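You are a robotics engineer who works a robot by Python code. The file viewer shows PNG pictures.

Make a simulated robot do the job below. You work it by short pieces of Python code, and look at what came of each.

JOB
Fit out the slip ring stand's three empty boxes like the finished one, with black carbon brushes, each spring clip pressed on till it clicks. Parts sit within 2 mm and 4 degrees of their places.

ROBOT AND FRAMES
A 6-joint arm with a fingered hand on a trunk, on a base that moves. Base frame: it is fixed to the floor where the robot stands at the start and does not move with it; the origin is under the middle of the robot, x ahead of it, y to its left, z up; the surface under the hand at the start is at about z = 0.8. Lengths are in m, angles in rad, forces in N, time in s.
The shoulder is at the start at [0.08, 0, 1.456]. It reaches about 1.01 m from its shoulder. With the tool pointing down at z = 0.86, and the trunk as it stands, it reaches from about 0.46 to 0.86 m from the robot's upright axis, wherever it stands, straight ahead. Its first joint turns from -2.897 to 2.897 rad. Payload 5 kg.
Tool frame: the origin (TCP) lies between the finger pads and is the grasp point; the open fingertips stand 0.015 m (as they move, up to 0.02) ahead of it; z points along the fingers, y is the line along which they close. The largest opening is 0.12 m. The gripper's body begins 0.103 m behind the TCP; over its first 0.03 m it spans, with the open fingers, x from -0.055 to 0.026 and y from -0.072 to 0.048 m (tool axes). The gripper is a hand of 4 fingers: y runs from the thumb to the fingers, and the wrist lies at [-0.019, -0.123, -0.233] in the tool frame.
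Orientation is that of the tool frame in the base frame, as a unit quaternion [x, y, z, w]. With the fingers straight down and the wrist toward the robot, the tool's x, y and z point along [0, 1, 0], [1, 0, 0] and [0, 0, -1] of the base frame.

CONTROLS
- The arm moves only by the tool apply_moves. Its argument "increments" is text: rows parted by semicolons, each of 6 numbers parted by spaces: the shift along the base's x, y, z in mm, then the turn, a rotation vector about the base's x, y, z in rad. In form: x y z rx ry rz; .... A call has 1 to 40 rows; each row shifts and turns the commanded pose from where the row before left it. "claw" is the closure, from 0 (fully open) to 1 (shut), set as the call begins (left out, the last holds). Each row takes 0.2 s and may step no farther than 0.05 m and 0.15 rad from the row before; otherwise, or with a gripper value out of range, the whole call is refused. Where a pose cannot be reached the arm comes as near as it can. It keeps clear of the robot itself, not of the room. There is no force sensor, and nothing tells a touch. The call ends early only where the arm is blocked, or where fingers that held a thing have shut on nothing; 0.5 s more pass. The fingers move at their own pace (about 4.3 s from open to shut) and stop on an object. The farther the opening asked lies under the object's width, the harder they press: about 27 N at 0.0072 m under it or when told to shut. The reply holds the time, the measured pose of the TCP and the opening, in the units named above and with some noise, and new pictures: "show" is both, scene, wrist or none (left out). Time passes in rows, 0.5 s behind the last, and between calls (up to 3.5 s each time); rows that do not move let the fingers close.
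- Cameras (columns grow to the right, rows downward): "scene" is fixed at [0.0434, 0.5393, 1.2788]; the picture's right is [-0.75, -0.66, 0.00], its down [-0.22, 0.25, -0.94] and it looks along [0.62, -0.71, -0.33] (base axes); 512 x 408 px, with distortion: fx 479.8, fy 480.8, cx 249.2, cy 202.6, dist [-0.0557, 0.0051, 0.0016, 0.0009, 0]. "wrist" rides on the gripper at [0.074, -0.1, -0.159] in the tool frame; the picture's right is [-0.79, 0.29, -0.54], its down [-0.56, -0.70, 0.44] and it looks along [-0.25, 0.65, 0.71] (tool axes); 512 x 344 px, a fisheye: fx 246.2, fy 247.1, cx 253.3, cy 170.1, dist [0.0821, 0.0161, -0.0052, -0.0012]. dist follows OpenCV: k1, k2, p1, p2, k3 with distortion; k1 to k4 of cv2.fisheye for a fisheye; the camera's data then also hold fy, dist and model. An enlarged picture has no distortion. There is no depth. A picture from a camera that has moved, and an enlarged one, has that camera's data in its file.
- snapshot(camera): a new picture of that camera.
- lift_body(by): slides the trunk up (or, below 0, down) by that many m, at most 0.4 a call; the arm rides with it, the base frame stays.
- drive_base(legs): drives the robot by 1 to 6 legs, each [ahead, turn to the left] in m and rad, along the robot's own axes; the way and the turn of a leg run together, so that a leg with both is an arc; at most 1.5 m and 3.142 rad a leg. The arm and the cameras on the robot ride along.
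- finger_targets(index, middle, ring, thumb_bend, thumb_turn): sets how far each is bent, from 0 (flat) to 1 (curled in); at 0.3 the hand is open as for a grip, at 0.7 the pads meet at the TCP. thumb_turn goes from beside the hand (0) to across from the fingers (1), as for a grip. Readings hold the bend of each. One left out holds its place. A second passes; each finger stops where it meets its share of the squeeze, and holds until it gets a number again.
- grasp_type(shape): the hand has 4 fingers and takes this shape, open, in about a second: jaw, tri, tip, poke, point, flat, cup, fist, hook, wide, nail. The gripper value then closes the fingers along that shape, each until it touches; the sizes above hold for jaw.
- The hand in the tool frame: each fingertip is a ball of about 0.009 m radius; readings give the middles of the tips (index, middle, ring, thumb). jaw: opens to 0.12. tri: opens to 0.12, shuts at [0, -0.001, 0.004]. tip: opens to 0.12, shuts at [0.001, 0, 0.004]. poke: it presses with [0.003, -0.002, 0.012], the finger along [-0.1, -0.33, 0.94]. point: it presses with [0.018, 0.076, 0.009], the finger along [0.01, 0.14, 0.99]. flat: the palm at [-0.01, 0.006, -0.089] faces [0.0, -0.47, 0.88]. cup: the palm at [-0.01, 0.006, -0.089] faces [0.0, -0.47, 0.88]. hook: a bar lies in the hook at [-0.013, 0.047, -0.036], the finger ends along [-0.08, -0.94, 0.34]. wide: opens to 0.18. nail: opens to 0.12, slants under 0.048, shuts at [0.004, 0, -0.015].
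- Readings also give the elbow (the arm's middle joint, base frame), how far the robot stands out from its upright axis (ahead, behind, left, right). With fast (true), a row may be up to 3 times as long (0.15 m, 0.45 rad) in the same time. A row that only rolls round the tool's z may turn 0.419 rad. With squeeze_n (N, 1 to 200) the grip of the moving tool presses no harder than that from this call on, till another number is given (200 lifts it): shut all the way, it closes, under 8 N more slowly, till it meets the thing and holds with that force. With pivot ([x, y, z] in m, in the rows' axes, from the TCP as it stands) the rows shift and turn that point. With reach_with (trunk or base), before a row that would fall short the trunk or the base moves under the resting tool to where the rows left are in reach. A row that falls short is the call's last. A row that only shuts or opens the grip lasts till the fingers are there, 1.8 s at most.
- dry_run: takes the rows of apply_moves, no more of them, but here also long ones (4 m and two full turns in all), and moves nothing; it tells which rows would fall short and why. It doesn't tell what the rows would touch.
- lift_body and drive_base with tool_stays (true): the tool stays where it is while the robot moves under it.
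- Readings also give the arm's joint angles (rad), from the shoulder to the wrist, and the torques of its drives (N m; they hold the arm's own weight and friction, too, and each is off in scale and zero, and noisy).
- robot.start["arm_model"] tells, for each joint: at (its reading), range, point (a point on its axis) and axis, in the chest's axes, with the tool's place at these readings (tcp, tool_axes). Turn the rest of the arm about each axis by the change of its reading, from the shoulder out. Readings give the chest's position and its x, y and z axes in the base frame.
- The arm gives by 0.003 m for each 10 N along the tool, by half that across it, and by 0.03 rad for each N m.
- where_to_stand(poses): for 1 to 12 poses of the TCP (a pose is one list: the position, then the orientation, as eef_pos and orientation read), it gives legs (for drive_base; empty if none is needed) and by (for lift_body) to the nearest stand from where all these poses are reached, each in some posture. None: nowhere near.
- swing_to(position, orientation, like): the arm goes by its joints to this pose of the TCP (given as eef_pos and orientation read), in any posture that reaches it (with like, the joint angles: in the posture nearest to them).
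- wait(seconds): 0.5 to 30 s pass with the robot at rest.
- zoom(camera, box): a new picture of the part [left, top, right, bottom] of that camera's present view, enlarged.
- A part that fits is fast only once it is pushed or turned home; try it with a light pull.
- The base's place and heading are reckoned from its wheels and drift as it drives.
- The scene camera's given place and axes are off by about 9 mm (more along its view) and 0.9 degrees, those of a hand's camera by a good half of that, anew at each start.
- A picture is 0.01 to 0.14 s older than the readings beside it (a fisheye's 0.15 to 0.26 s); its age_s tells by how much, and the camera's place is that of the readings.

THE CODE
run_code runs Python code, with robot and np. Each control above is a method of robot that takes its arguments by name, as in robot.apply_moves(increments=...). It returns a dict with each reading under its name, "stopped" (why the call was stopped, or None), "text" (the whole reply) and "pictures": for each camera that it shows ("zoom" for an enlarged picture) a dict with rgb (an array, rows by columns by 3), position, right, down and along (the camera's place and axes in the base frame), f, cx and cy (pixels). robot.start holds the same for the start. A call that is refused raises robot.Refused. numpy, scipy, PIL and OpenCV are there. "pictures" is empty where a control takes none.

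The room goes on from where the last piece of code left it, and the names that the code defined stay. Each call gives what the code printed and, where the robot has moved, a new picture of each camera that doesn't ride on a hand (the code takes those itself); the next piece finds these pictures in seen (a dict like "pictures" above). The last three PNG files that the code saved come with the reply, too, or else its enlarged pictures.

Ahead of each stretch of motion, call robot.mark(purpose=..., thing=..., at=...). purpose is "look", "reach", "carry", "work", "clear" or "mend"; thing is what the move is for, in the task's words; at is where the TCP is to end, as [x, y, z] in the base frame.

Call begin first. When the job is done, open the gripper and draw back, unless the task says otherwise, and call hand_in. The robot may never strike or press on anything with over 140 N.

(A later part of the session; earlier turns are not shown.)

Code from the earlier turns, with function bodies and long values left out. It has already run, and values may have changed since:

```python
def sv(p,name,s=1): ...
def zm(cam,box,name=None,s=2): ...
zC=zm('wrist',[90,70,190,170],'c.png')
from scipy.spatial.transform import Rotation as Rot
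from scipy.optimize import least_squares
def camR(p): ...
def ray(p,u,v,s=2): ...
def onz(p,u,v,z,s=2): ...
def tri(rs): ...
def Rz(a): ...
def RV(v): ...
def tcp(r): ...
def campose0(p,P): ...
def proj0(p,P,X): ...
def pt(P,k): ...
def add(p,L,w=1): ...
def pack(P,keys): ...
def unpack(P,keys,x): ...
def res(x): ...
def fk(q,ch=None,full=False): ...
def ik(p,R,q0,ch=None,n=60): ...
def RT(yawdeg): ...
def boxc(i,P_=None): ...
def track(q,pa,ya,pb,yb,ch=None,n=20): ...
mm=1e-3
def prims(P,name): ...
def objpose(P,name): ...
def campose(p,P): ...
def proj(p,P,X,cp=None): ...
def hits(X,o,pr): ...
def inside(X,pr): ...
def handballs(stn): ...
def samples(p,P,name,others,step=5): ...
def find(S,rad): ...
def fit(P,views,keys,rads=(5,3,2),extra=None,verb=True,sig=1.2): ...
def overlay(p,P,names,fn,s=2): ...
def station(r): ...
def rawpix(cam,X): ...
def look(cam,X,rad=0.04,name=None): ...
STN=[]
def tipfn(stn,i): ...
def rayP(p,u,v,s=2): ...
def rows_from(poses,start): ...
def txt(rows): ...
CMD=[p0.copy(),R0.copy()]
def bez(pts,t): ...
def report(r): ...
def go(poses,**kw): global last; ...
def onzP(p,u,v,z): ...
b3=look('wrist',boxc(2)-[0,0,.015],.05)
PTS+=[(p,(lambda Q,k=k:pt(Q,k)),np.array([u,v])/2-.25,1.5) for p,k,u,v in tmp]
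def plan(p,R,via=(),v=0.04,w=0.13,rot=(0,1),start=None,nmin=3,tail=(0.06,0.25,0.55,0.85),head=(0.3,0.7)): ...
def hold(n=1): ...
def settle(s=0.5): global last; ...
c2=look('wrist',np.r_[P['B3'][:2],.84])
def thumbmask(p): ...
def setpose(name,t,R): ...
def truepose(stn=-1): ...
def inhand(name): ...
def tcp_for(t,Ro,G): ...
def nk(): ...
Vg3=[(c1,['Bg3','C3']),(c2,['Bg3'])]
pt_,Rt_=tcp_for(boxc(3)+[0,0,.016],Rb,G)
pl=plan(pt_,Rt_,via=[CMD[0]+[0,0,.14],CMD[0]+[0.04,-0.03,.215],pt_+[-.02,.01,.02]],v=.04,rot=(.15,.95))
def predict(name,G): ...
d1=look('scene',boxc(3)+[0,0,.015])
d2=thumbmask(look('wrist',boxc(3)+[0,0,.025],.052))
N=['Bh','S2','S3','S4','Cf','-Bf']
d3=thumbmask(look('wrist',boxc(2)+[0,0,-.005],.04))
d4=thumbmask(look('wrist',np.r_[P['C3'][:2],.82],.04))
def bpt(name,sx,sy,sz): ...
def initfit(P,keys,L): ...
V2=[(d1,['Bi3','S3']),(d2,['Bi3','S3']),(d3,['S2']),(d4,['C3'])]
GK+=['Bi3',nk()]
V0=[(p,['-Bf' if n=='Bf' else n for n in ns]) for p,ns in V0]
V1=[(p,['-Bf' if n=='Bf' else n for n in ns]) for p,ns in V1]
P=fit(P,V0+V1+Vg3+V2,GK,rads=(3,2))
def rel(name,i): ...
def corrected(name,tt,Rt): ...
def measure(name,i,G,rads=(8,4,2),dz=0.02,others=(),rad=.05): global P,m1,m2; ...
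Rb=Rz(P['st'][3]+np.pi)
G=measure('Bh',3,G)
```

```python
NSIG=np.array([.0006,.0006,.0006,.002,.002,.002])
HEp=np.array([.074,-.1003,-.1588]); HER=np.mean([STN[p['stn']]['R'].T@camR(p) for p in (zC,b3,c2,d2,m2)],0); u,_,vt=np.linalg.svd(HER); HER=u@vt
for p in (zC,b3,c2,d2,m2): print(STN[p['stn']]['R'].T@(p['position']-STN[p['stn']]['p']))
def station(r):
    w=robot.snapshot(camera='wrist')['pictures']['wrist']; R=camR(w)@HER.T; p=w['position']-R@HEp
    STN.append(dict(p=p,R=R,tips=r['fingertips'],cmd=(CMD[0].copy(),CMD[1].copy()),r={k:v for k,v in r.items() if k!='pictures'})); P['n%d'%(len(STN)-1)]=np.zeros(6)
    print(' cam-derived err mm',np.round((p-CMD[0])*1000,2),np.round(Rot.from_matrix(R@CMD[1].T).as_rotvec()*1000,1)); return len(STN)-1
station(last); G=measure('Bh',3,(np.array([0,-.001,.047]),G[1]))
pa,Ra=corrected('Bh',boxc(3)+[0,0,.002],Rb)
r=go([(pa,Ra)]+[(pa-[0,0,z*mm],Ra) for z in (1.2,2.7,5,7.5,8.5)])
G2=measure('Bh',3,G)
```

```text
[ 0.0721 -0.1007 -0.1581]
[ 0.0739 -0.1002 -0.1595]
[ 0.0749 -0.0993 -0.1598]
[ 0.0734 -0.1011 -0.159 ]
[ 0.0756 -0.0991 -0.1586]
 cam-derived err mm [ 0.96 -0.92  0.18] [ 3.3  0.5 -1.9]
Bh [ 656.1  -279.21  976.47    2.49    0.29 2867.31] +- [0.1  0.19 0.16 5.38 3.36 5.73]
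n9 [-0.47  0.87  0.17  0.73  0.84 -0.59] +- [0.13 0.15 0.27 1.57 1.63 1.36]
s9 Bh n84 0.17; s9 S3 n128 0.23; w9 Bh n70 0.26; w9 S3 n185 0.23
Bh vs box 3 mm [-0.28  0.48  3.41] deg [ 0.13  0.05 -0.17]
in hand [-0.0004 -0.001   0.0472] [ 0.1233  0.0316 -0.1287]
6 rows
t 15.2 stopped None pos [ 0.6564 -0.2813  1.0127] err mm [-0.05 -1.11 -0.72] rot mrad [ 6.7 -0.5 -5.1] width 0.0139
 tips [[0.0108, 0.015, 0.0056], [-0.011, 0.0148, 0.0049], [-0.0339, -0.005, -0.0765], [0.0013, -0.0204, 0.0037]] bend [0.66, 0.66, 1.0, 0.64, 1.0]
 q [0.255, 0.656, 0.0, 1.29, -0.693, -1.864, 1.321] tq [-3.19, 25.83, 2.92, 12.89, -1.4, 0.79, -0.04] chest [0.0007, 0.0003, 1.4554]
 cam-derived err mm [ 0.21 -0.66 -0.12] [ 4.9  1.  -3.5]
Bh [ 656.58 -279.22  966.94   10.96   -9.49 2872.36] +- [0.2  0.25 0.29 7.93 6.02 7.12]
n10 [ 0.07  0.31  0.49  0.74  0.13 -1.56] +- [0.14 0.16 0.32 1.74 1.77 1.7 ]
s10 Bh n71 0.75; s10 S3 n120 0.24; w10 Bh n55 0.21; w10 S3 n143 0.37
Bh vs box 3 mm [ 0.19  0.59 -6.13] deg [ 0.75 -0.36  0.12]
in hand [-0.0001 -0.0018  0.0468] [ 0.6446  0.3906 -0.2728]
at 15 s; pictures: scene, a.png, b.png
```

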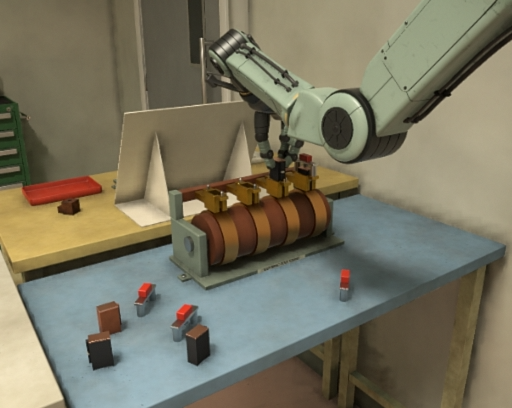

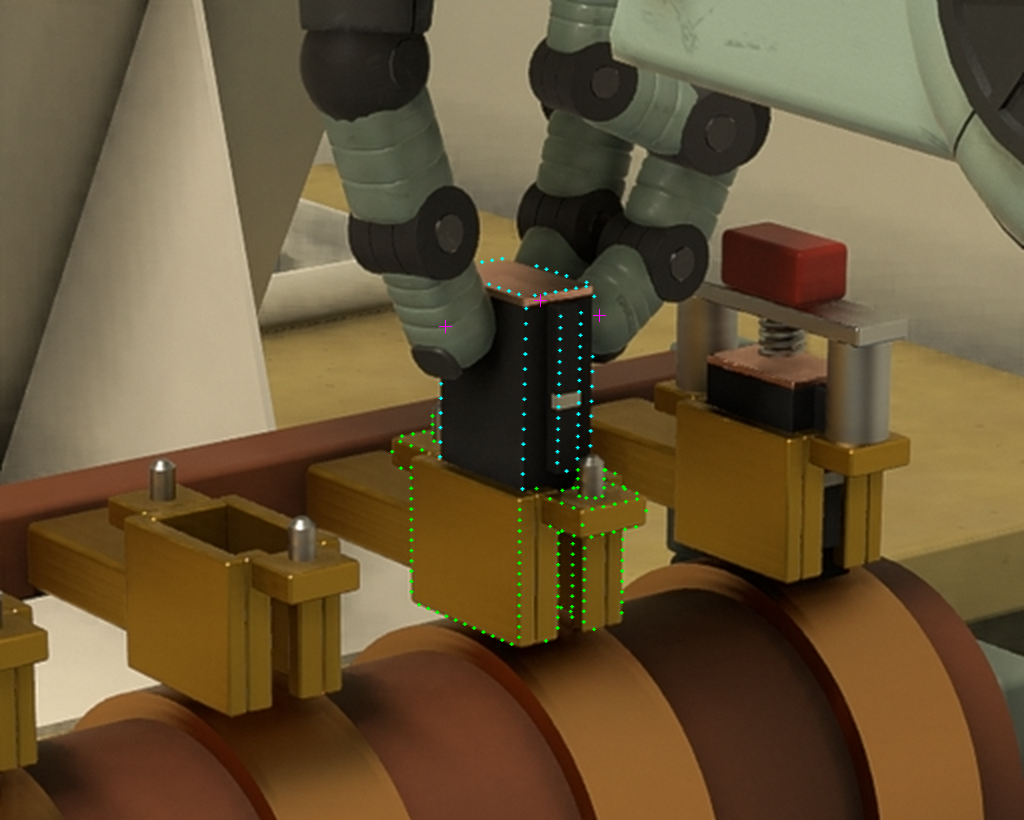

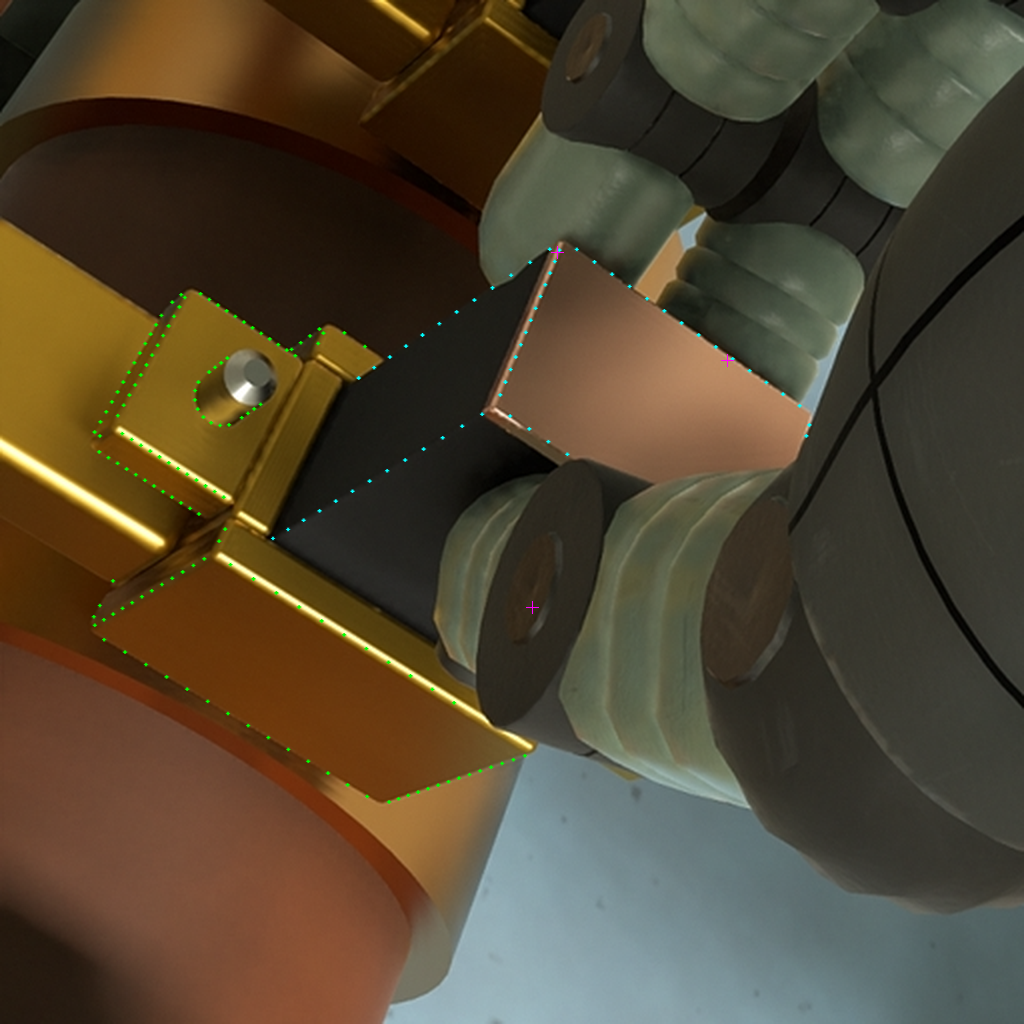

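```python
pa,Ra=CMD[0].copy(),CMD[1].copy()
r=go([(pa-[0,0,z*mm],Ra) for z in (2.5,6,11,16.5,20.5,22.5)])
e1=look('scene',boxc(3)+[0,0,.012],name='c.png')
G2=measure('Bh',3,G,dz=.01)
```

```text
6 rows
t 16.7 stopped None pos [ 0.6571 -0.28    0.991 ] err mm [0.65 0.19 0.08] rot mrad [ 0.3 -3.8 -3. ] width 0.0139
 tips [[0.0108, 0.015, 0.0056], [-0.011, 0.0148, 0.0049], [-0.0339, -0.005, -0.0765], [0.0013, -0.0204, 0.0037]] bend [0.66, 0.66, 1.0, 0.64, 1.0]
 q [0.255, 0.637, 0.0, 1.255, -0.686, -1.817, 1.36] tq [-3.27, 26.84, 2.64, 13.09, -1.42, 0.78, 0.02] chest [0.0004, 0.0003, 1.4555]
 cam-derived err mm [ 1.23 -0.88 -0.59] [ 0.8 -3.1 -3.7]
Bh [ 656.43 -280.11  944.48    9.     -5.9  2872.27] +- [ 0.51  0.73  0.23 15.45 10.05  9.11]
n11 [-0.86 -0.12  1.26  0.86 -0.49 -1.65] +- [0.14 0.17 0.36 1.79 1.79 1.73]
s11 Bh n38 0.67; s11 S3 n114 0.20; w11 Bh n45 0.23; w11 S3 n134 0.28
Bh vs box 3 mm [  0.28  -0.3  -28.59] deg [ 0.59 -0.19  0.12]
in hand [-0.0005 -0.0017  0.0471] [ 0.6391 -0.0956 -0.286 ]
at 17 s; pictures: scene, c.png, a.png, b.png
```

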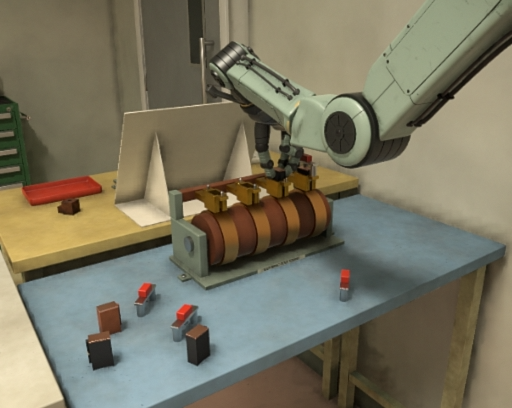

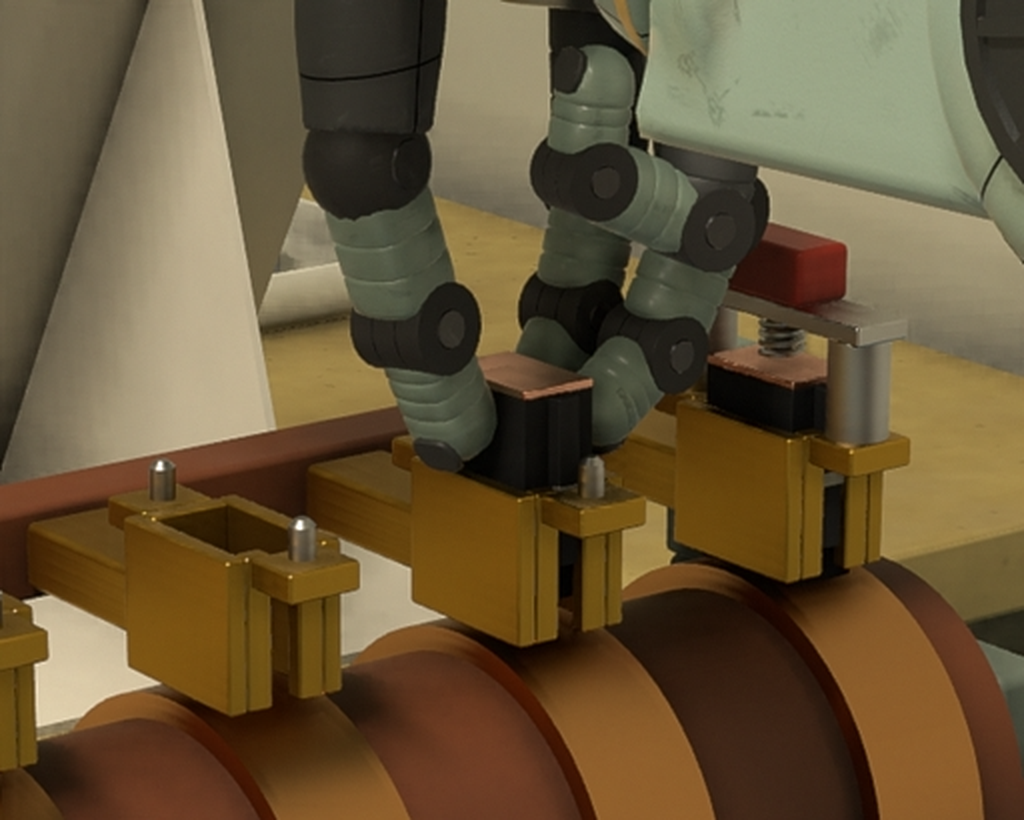

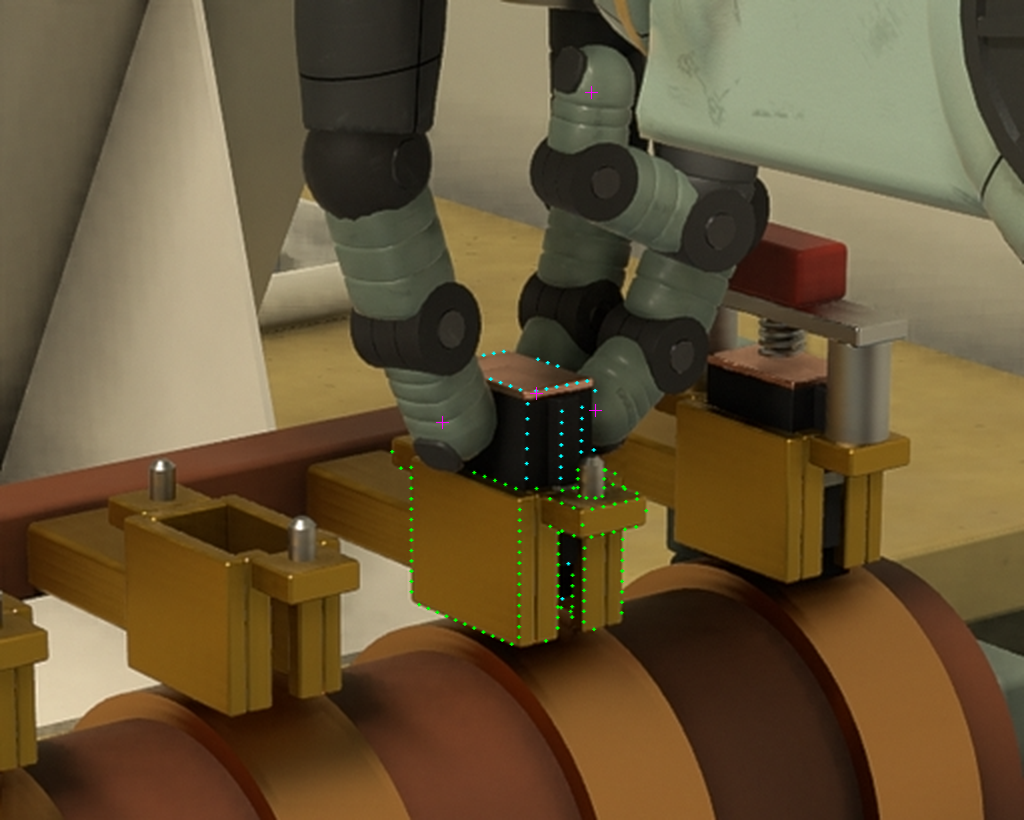

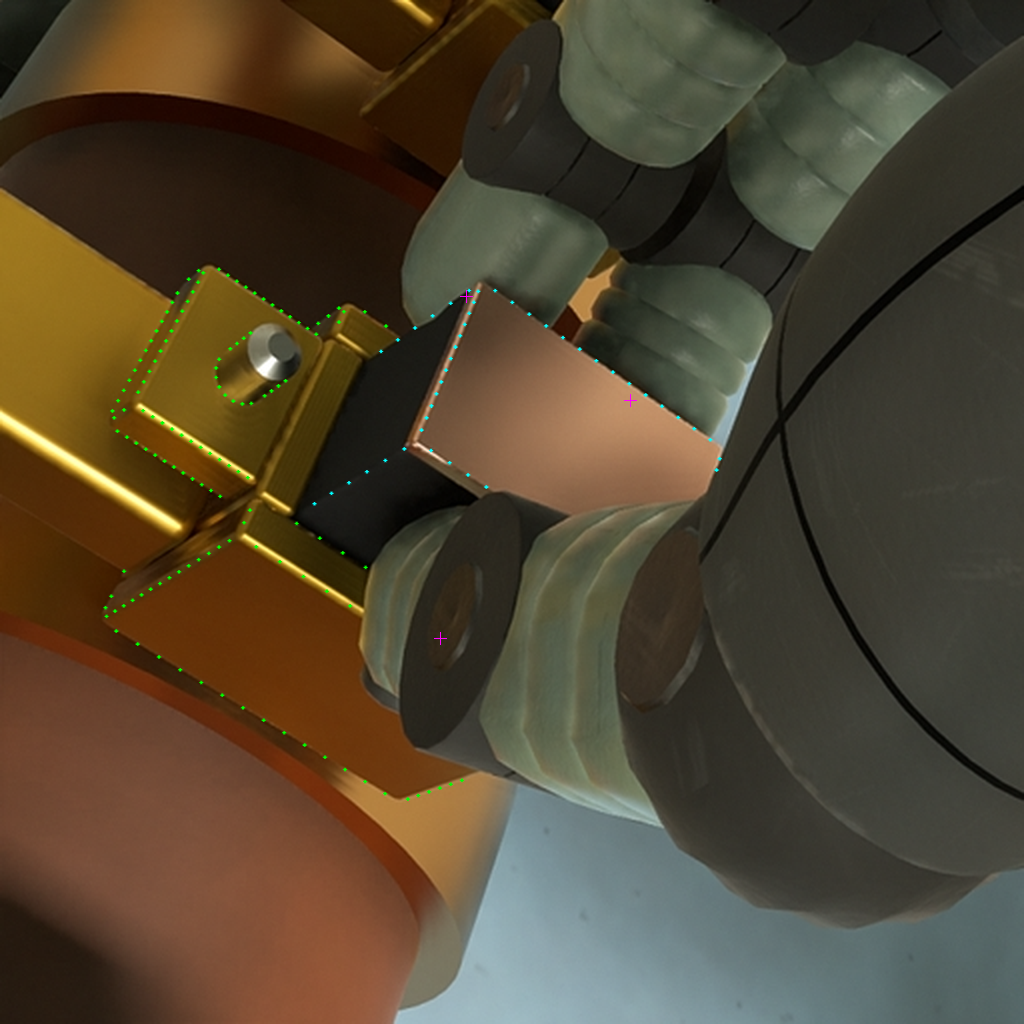

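```python
robot.mark(purpose='clear',thing='black carbon brush',at=[float(v) for v in CMD[0]-[0,0,.002]])
pa=CMD[0]-[0,0,.002]
r=go([(pa,CMD[1].copy())]*3,claw=0.72)
setpose('Bs3',boxc(3)+[0,0,-.0403],Rb)
e1=look('scene',boxc(3)+[0,0,.012]); e2=thumbmask(look('wrist',boxc(3)+[0,0,.005],.05))
overlay(e1,P,['Bs3','-S3','Bf','-S4','-Cf'],'a.png');overlay(e2,P,['Bs3','S3'],'b.png')
def check(pl,G=None,i=None):
    q=np.array(last['joint angles'])
    for p,R in pl:
        q,e=ik(p,R,q); b=p+R@(G[0] if G else np.array([0,0,.015])); print(p,round(np.degrees(np.arctan2(R[1,1],R[0,1]))),Rz(P['st'][3]).T@(b-boxc(i or 1)),np.round(q[[3,5,6]],3),round(e,4))
    print(robot.dry_run(increments=txt(rows_from(pl,CMD)))['text'].split('\n')[0])
Rg=RT(np.degrees(P['B2'][2])+90); pg=np.r_[P['B2'][:2],.876]+Rg@np.array([.0003,0.0012,0])
pl=plan(pg,Rg,via=[CMD[0]+[0,0,.075],CMD[0]+[-.09,0.03,.04],pg+[0,-.08,.14],pg+[0,0,.07]],v=.045,rot=(.12,.9)); check(pl,None,3)
```

```text
3 rows
t 17.8 stopped None pos [ 0.6579 -0.2803  0.988 ] err mm [ 1.45 -0.11 -0.92] rot mrad [ 0.3 -3.8 -3. ] width 0.0284
 tips [[0.0107, 0.0233, 0.0056], [-0.01, 0.0252, 0.0052], [-0.0341, -0.0053, -0.0737], [0.0001, -0.0269, 0.0044]] bend [0.6, 0.6, 1.0, 0.59, 1.0]
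 q [0.253, 0.637, 0.0, 1.248, -0.686, -1.812, 1.365] tq [-3.62, 25.83, 2.63, 12.47, -1.38, 0.54, -0.11] chest [0.0003, 0.0003, 1.4555]
 cam-derived err mm [ 0.95  0.43 -1.15] [ 1.4 -5.3 -2.9]
[ 0.6552 -0.2796  1.0017] -104 [-0.0011 -0.0004  0.0136] [ 1.281 -1.841  1.335] 0.0
[ 0.6409 -0.2683  1.0239] -103 [-0.0179  0.0067  0.0358] [ 1.4   -1.914  1.278] 0.0
[ 0.6198 -0.2418  1.0306] -97 [-0.0454  0.0266  0.0426] [ 1.585 -1.936  1.151] 0.0
[ 0.606  -0.2191  1.0305] -90 [-0.0647  0.0447  0.0424] [ 1.712 -1.924  1.048] 0.0
[ 0.5944 -0.1971  1.0287] -82 [-0.0817  0.0628  0.0406] [ 1.815 -1.905  0.958] 0.0
[ 0.5842 -0.1752  1.0259] -75 [-0.0975  0.0812  0.0378] [ 1.903 -1.88   0.876] 0.0
[ 0.5749 -0.1531  1.0224] -68 [-0.1123  0.1     0.0343] [ 1.978 -1.852  0.8  ] 0.0
[ 0.5664 -0.1309  1.0183] -61 [-0.1264  0.1191  0.0303] [ 2.042 -1.821  0.729] 0.0
[ 0.5586 -0.1086  1.0137] -54 [-0.14    0.1385  0.0256] [ 2.096 -1.787  0.661] 0.0
[ 0.5513 -0.0861  1.0085] -47 [-0.153   0.1583  0.0205] [ 2.14  -1.751  0.595] 0.0
[ 0.5445 -0.0634  1.0027] -40 [-0.1656  0.1784  0.0147] [ 2.175 -1.712  0.53 ] 0.0
[ 0.5382 -0.0404  0.9962] -33 [-0.1778  0.1988  0.0082] [ 2.2   -1.671  0.464] 0.0
[ 0.5323 -0.0173  0.9888] -26 [-0.1897  0.2196  0.0008] [ 2.216 -1.629  0.398] 0.0
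[0.5269 0.0062 0.9803] -19 [-0.2012  0.2407 -0.0077] [ 2.222 -1.584  0.33 ] 0.0
[0.5219 0.0301 0.9702] -12 [-0.2124  0.2625 -0.0179] [ 2.217 -1.537  0.261] 0.0
[0.5174 0.055  0.9574] -5 [-0.2235  0.2852 -0.0307] [ 2.198 -1.484  0.191] 0.0
[0.5132 0.0824 0.9384] 3 [-0.2349  0.3105 -0.0497] [ 2.158 -1.417  0.123] 0.0
[0.5106 0.1058 0.9111] 6 [-0.2437  0.3324 -0.0769] [ 2.09  -1.331  0.114] 0.0
[0.51   0.114  0.8892] 6 [-0.2464  0.3401 -0.0989] [ 2.034 -1.267  0.144] 0.0
[0.51   0.1151 0.8786] 6 [-0.2467  0.3412 -0.1095] [ 2.007 -1.235  0.15 ] 0.0
[0.51   0.1152 0.876 ] 6 [-0.2467  0.3413 -0.1121] [ 2.001 -1.228  0.151] 0.0
every row is in reach
at 18 s; pictures: scene, a.png, b.png
```

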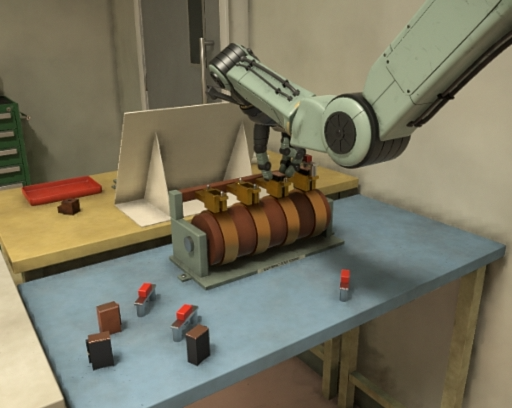

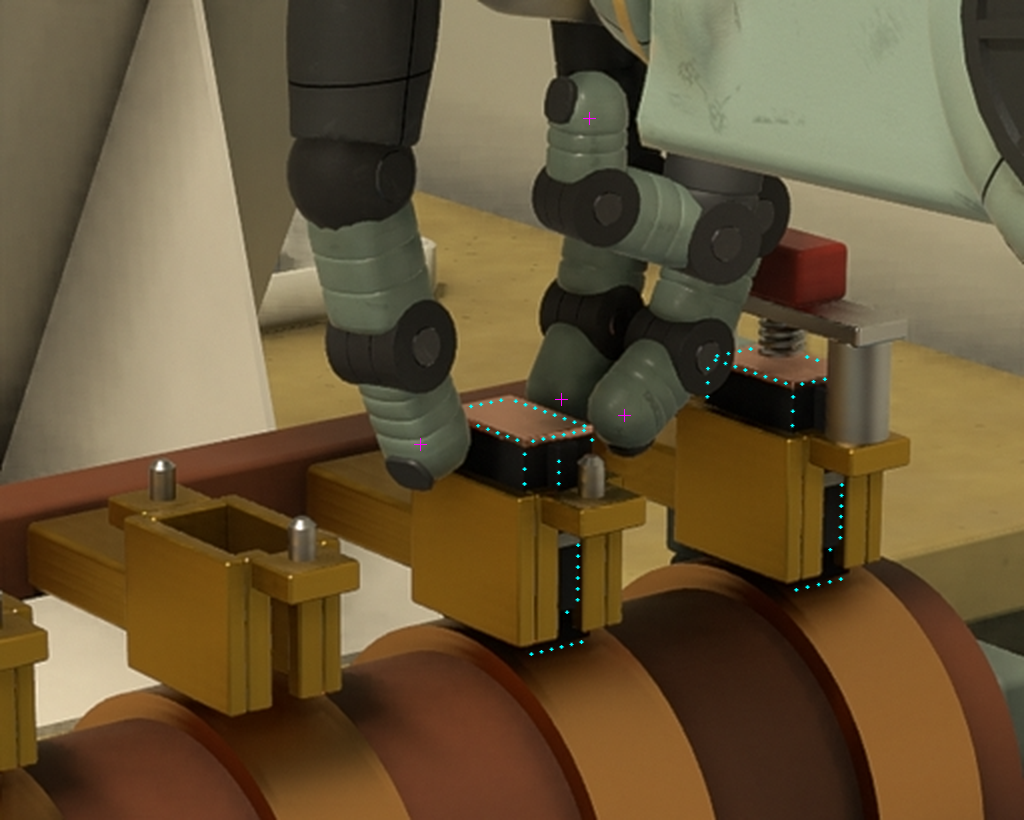

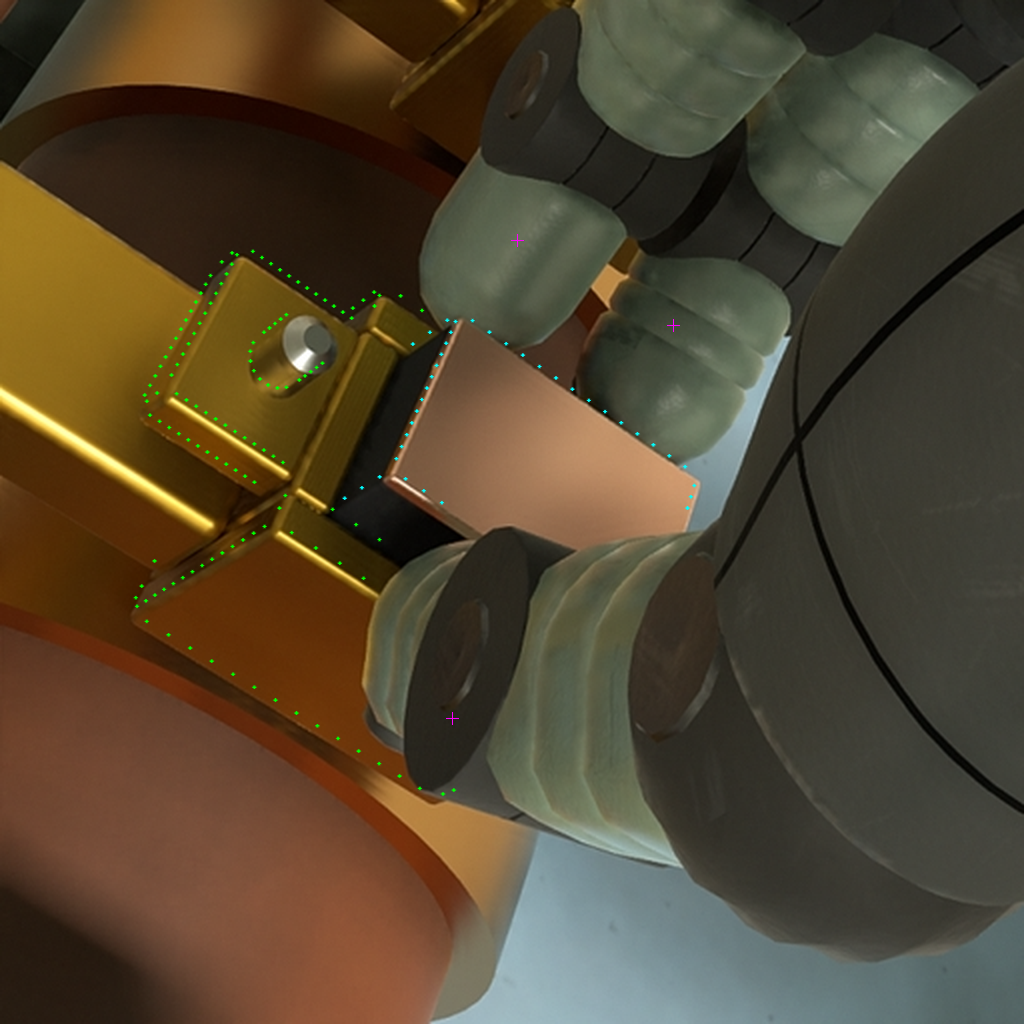

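```python
robot.mark(purpose='reach',thing='black carbon brush',at=[float(pg[0]),float(pg[1]),0.847])
r=go(pl,claw=0.68)
def pre(name,z=.84,others=()):
    global P,g1,g2
    g1=look('scene',np.r_[P[name][:2],z]); g2=thumbmask(look('wrist',np.r_[P[name][:2],z],.045)); N=[name]+list(others)
    old=P[name].copy(); P=fit(P,[(g1,N),(g2,N)],[name,nk()],rads=(10,5,2)); print('change',(P[name]-old)*1000)
    print('true-cmd',np.round((truepose()[0]-CMD[0])*1000,2),'in hand',inhand(name)[0])
    overlay(g1,P,N,'a.png');overlay(g2,P,N,'b.png')
pre('B2',others=['C2']); sv(robot.snapshot(camera='wrist')['pictures']['wrist'],'c.png',2)
```

```text
21 rows
t 22.3 stopped None pos [0.5094 0.1149 0.8756] err mm [-0.6  -0.25 -0.4 ] rot mrad [-1.2 -4.3 -2.8] width 0.0367
 tips [[0.0105, 0.028, 0.0046], [-0.0114, 0.028, 0.0049], [-0.0334, -0.0086, -0.0651], [0.0001, -0.0291, 0.0034]] bend [0.57, 0.57, 0.95, 0.58, 1.0]
 q [-0.258, -0.138, 0.0, 2.0, -0.096, -1.222, 0.152] tq [-3.02, 9.23, 2.65, 13.78, -0.08, 1.58, -0.13] chest [0.0003, 0.0005, 1.4555]
 cam-derived err mm [ 0.5  -1.46 -0.84] [-0.1 -2.4 -1.7]
B2 [  508.84   114.73 -1455.97] +- [0.11 0.11 5.99]
n13 [-0.17 -0.46  0.01 -0.13  0.82 -0.28] +- [0.3  0.25 0.46 1.93 1.89 1.85]
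s13 B2 n86 0.20; s13 C2 n99 0.17; w13 B2 n28 0.31; w13 C2 n13 1.06
change [-0.0018  0.0059  4.5062]
true-cmd [ 0.33 -1.93 -0.83] in hand [ 0.0017 -0.0014  0.0748]
at 22 s; pictures: scene, a.png, b.png, c.png
```

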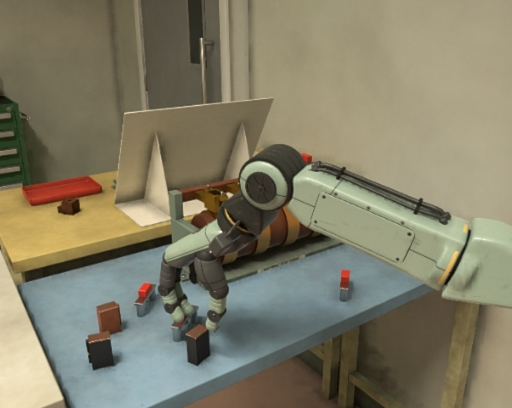

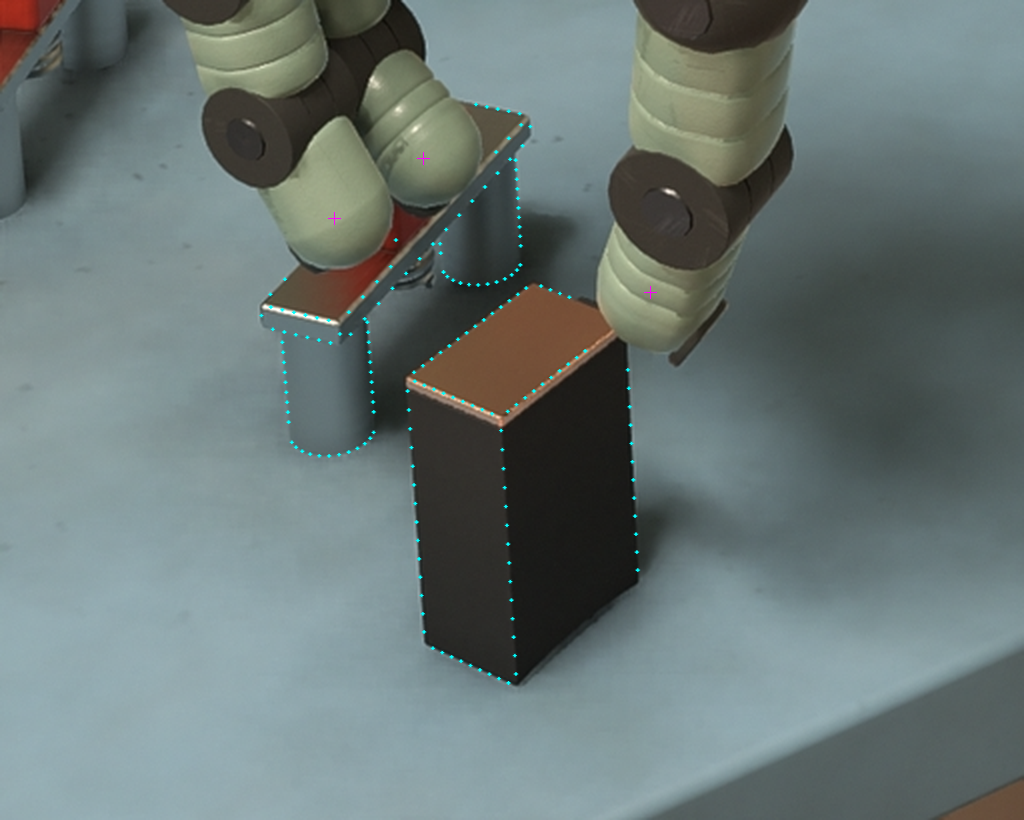

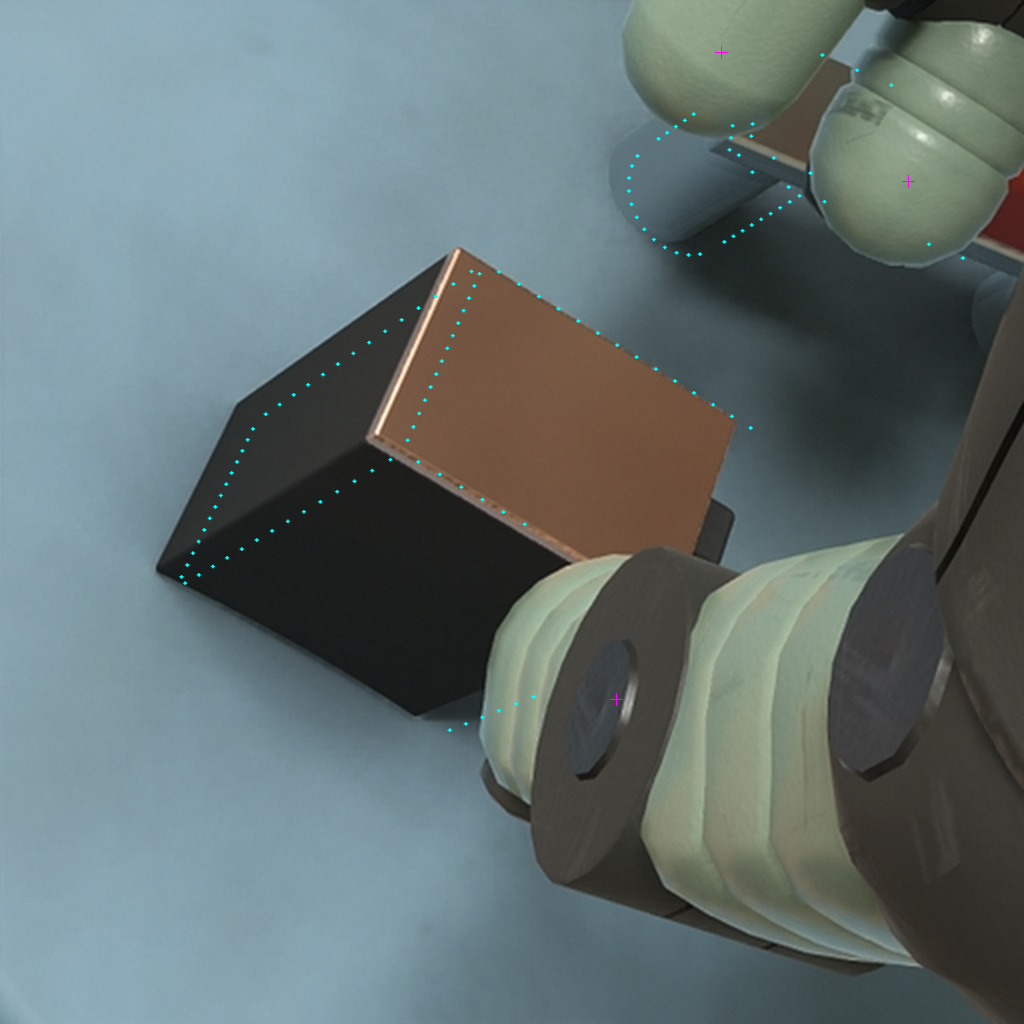

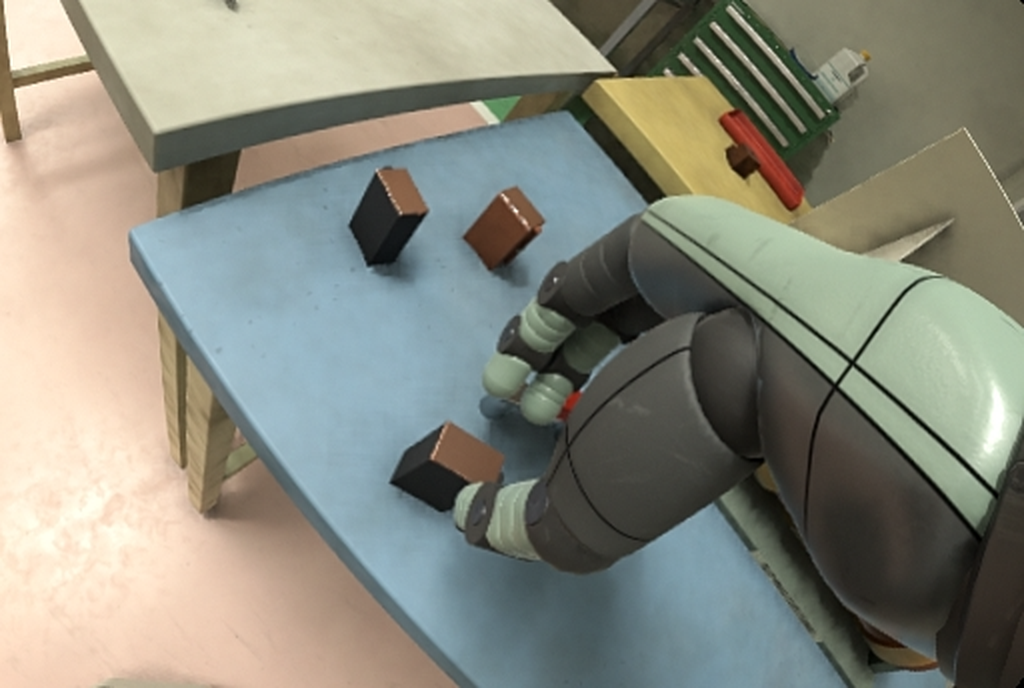

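```python
r=settle(); pre('B2',others=['C2'])
g3=thumbmask(look('wrist',np.r_[P['B1'][:2],.83],.04)); g4=thumbmask(look('wrist',np.r_[P['B4'][:2],.83],.04)); overlay(g3,P,['B1'],'c.png')
```

```text
t 22.8 stopped None pos [0.5094 0.1147 0.8757] err mm [-0.6  -0.45 -0.3 ] rot mrad [ 1.6 -4.2 -1.4] width 0.0367
 tips [[0.0105, 0.028, 0.0046], [-0.0114, 0.028, 0.0049], [-0.0334, -0.0086, -0.0651], [0.0001, -0.0291, 0.0034]] bend [0.57, 0.57, 0.95, 0.58, 1.0]
 q [-0.257, -0.138, 0.0, 2.0, -0.096, -1.222, 0.152] tq [-3.53, 9.63, 3.38, 13.44, -0.17, 1.44, -0.06] chest [0.0003, 0.0005, 1.4554]
 cam-derived err mm [ 0.54 -1.64 -0.62] [ 0.5 -2.8 -2.3]
B2 [  508.88   114.72 -1455.45] +- [0.11 0.1  5.83]
n14 [-0.56 -0.64 -0.15 -0.39  0.28 -0.08] +- [0.3  0.22 0.45 1.92 1.71 1.87]
s14 B2 n86 0.20; s14 C2 n97 0.19; w14 B2 n27 0.14; w14 C2 n19 0.82
change [ 0.042  -0.014   0.5175]
true-cmd [-0.02 -2.28 -0.77] in hand [ 0.002  -0.0011  0.0748]
at 23 s; pictures: scene, a.png, b.png, c.png
```

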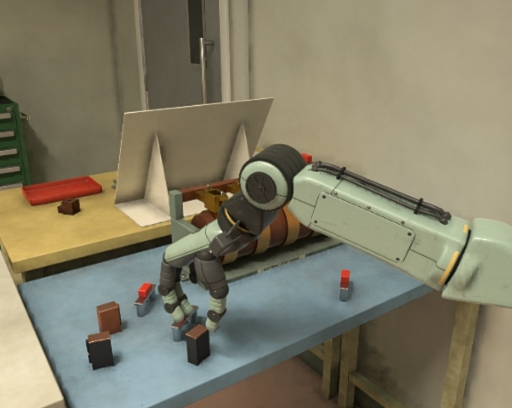

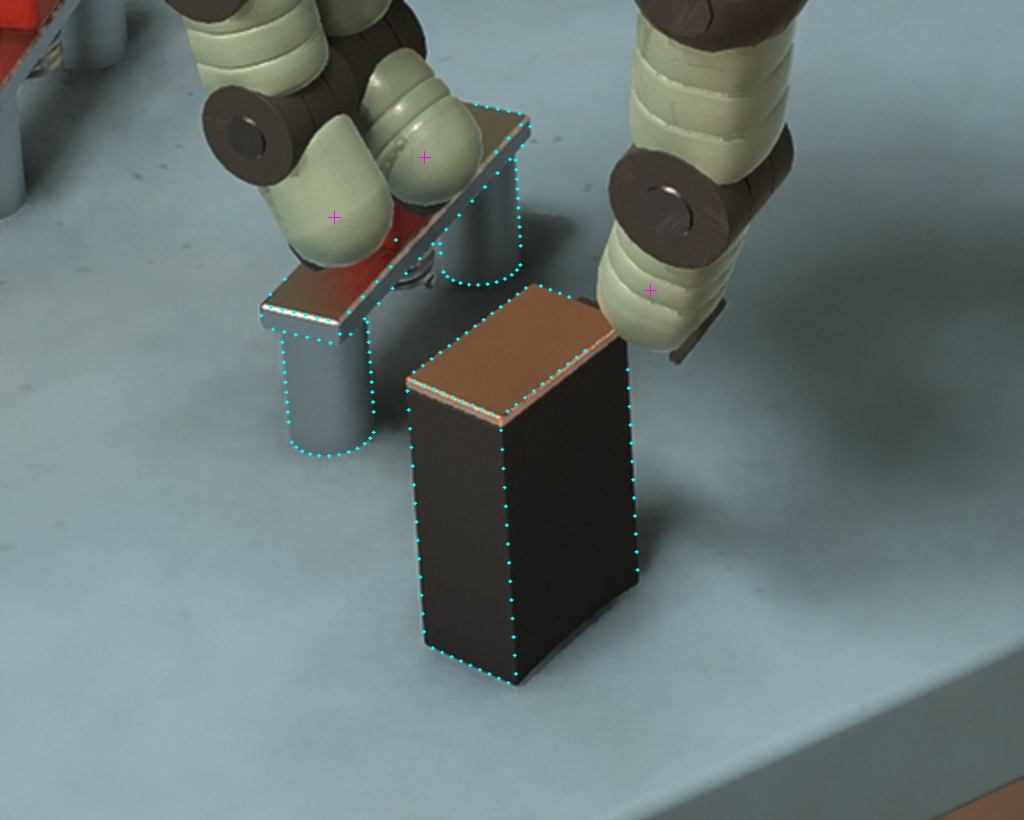

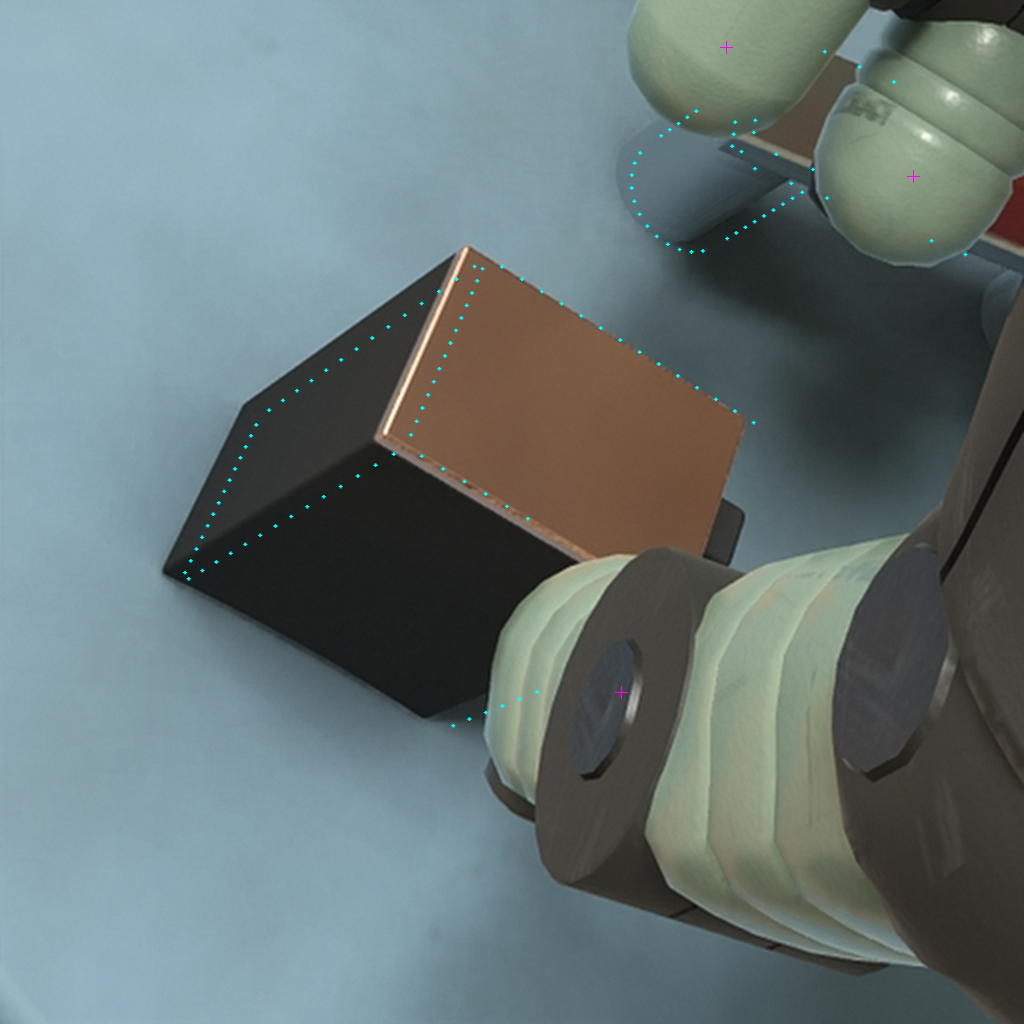

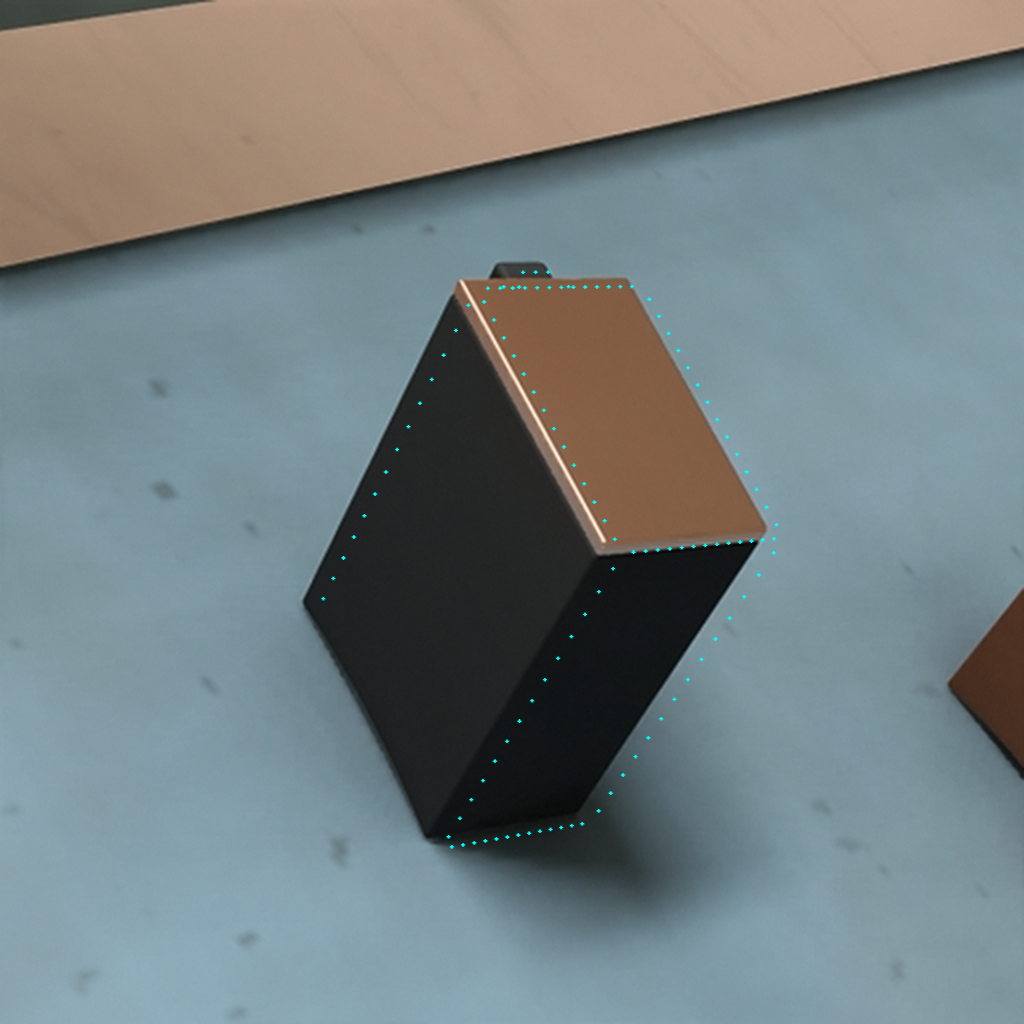

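```python
L=[(g2,bpt('B2',-1,1,1),467,244),(g2,bpt('B2',1,1,1),747,420),(g2,bpt('B2',-1,-1,1),380,436),(g2,bpt('B2',-1,-1,0),163,572),(g2,bpt('B2',-1,1,0),244,404),(g3,bpt('B1',1,1,1),459,280),(g3,bpt('B1',1,-1,1),627,278),(g3,bpt('B1',-1,-1,1),768,528),(g3,bpt('B1',-1,1,0),428,840),(g3,bpt('B1',1,1,0),303,603)]
n0=len(PTS); PTS+=[(p,fn,np.array([u,v])/2-.25,1.) for p,fn,u,v in L]; GK+=[nk()]
P=fit(P,V0+V1+Vg3+V2,GK,rads=(3,),verb=False); del PTS[n0:]
V3=[(g1,['B2']),(g2,['B2','C2']),(g3,['B1']),(g4,['B4'])]
P=fit(P,V0+V1+Vg3+V2+V3,GK,rads=(3,2))
overlay(g2,P,['B2','C2'],'b.png'); print('true-cmd',np.round((truepose()[0]-CMD[0])*1000,2),'in hand',inhand('B2'))
```

```text
ds [ 5.24  2.05 -1.54 -2.23  5.86 17.22] +- [1.27 0.71 1.19 0.6  1.29 0.56]
dw [ 0.34 -0.35  2.45 -3.37 -1.63  2.17] +- [0.38 0.42 0.53 1.29 1.15 1.31]
n0 [ 0.41 -0.    1.21 -0.58 -1.14  0.37] +- [0.53 0.49 0.39 1.14 1.21 1.06]
zt [800.19] +- [0.55]
st [ 699.38 -124.62  973.45 -271.51] +- [0.4  0.45 0.52 1.32]
sd [80.05 28.02  9.2  21.2  15.23 35.85] +- [0.09 0.04 0.05 0.07 0.03 0.06]
se [16.33 10.39  3.66 36.94  9.4   6.86  2.99 21.21 16.46] +- [0.06 0.04 0.03 0.05 0.03 0.04 0.02 0.05 0.07]
bd [15.99  9.92 51.54] +- [0.03 0.04 0.11]
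be [ 4.    2.96  9.7  49.42] +- [0.06 0.16 0.31 0.17]
cd [35.83  7.92 28.98] +- [0.08 0.04 0.08]
ce [ 4.76  7.45 14.86  7.84 14.01] +- [0.09 0.03 0.06 0.04 0.08]
B1 [ 612.88  223.15 1066.81] +- [0.65 0.63 4.88]
B2 [  508.64   116.98 -1456.82] +- [0.53 0.53 3.95]
B3 [ 474.67 -165.07 3486.51] +- [ 0.4   0.5  17.08]
B4 [  678.14   164.68 -1852.28] +- [0.63 0.6  6.25]
C1 [  694.43    73.05 -1036.56] +- [0.55 0.54 2.33]
C2 [  581.89    77.61 -1243.67] +- [0.5  0.5  1.92]
C3 [  435.74  -204.85 -1101.15] +- [0.38 0.44 2.39]
Cf [ 634.97 -355.97  973.57   -4.25    0.47 -270.33] +- [0.4  0.44 0.52 3.44 1.73 2.38]
n1 [ 0.11  0.47 -0.83  1.35 -0.52 -2.15] +- [0.33 0.35 0.32 1.05 1.14 1.05]
Bo [ 532.24  -90.74 3543.19] +- [ 0.4   0.45 14.92]
Bg3 [  474.17  -164.88   800.84    17.57     9.45 -2827.27] +- [0.51 0.7  0.72 5.93 3.48 5.98]
n4 [ 0.08  0.19 -0.28  0.07 -0.11 -0.  ] +- [0.45 0.5  0.47 1.98 1.94 1.99]
Bi3 [ 655.65 -279.08  988.77   -7.23   -6.1  2867.95] +- [0.38 0.48 0.54 6.07 3.2  6.26]
n6 [-0.46 -0.13 -0.27 -0.09 -0.03  0.53] +- [0.43 0.41 0.32 1.2  1.16 1.07]
n14 [-0.07 -0.5   0.19 -0.52  0.41  0.15] +- [0.53 0.49 0.36 1.24 1.35 1.15]
s0 S3 n211 0.29; s0 S4 n134 0.34; s0 Cf n121 0.24; s0 S1 n220 0.28; s0 S2 n218 0.33; s0 S3 n76 0.27; s0 B1 n86 0.21; s0 B4 n97 0.17; s0 C1 n66 0.14; s0 C1 n72 0.17; s0 C2 n144 0.18; s0 B2 n102 0.15; s0 Bo n96 0.19; s0 C3 n86 0.28; s0 C1 n140 0.24; s0 C2 n126 0.34; w0 S2 n22 0.26; w0 S3 n216 0.23; w0 S4 n104 0.31; w0 Cf n126 0.20; w0 S1 n148 0.24; w0 S2 n149 0.20; w0 S3 n91 0.19; w0 C1 n36 0.09; w0 C1 n42 0.12; w0 Bo n30 0.19; w0 C3 n44 0.36; s1 B3 n81 0.16; s1 C3 n78 0.29; w1 S1 n69 0.23; w1 S2 n229 0.29; w1 S3 n138 0.35; w1 S3 n232 0.23; w1 S4 n116 0.15; w1 Cf n133 0.17; w1 C2 n85 0.31; s4 Bg3 n54 0.18; s4 C3 n86 0.35; w4 Bg3 n76 0.21; s6 Bi3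 n88 0.16; s6 S3 n145 0.22; w6 Bi3 n71 0.32; w6 S3 n229 0.18; w6 S2 n312 0.36; w6 C3 n118 0.24; s14 B2 n88 0.12; w14 B2 n80 0.14; w14 C2 n39 0.24; w14 B1 n114 0.19; w14 B4 n117 0.16
true-cmd [ 0.47 -2.14 -0.43] in hand (array([ 0.0042, -0.0016,  0.0754]), array([[-1.    ,  0.0058, -0.0003],
       [ 0.0058,  1.    ,  0.0024],
       [ 0.0003,  0.0024, -1.    ]]))
at 23 s; pictures: b.png
```

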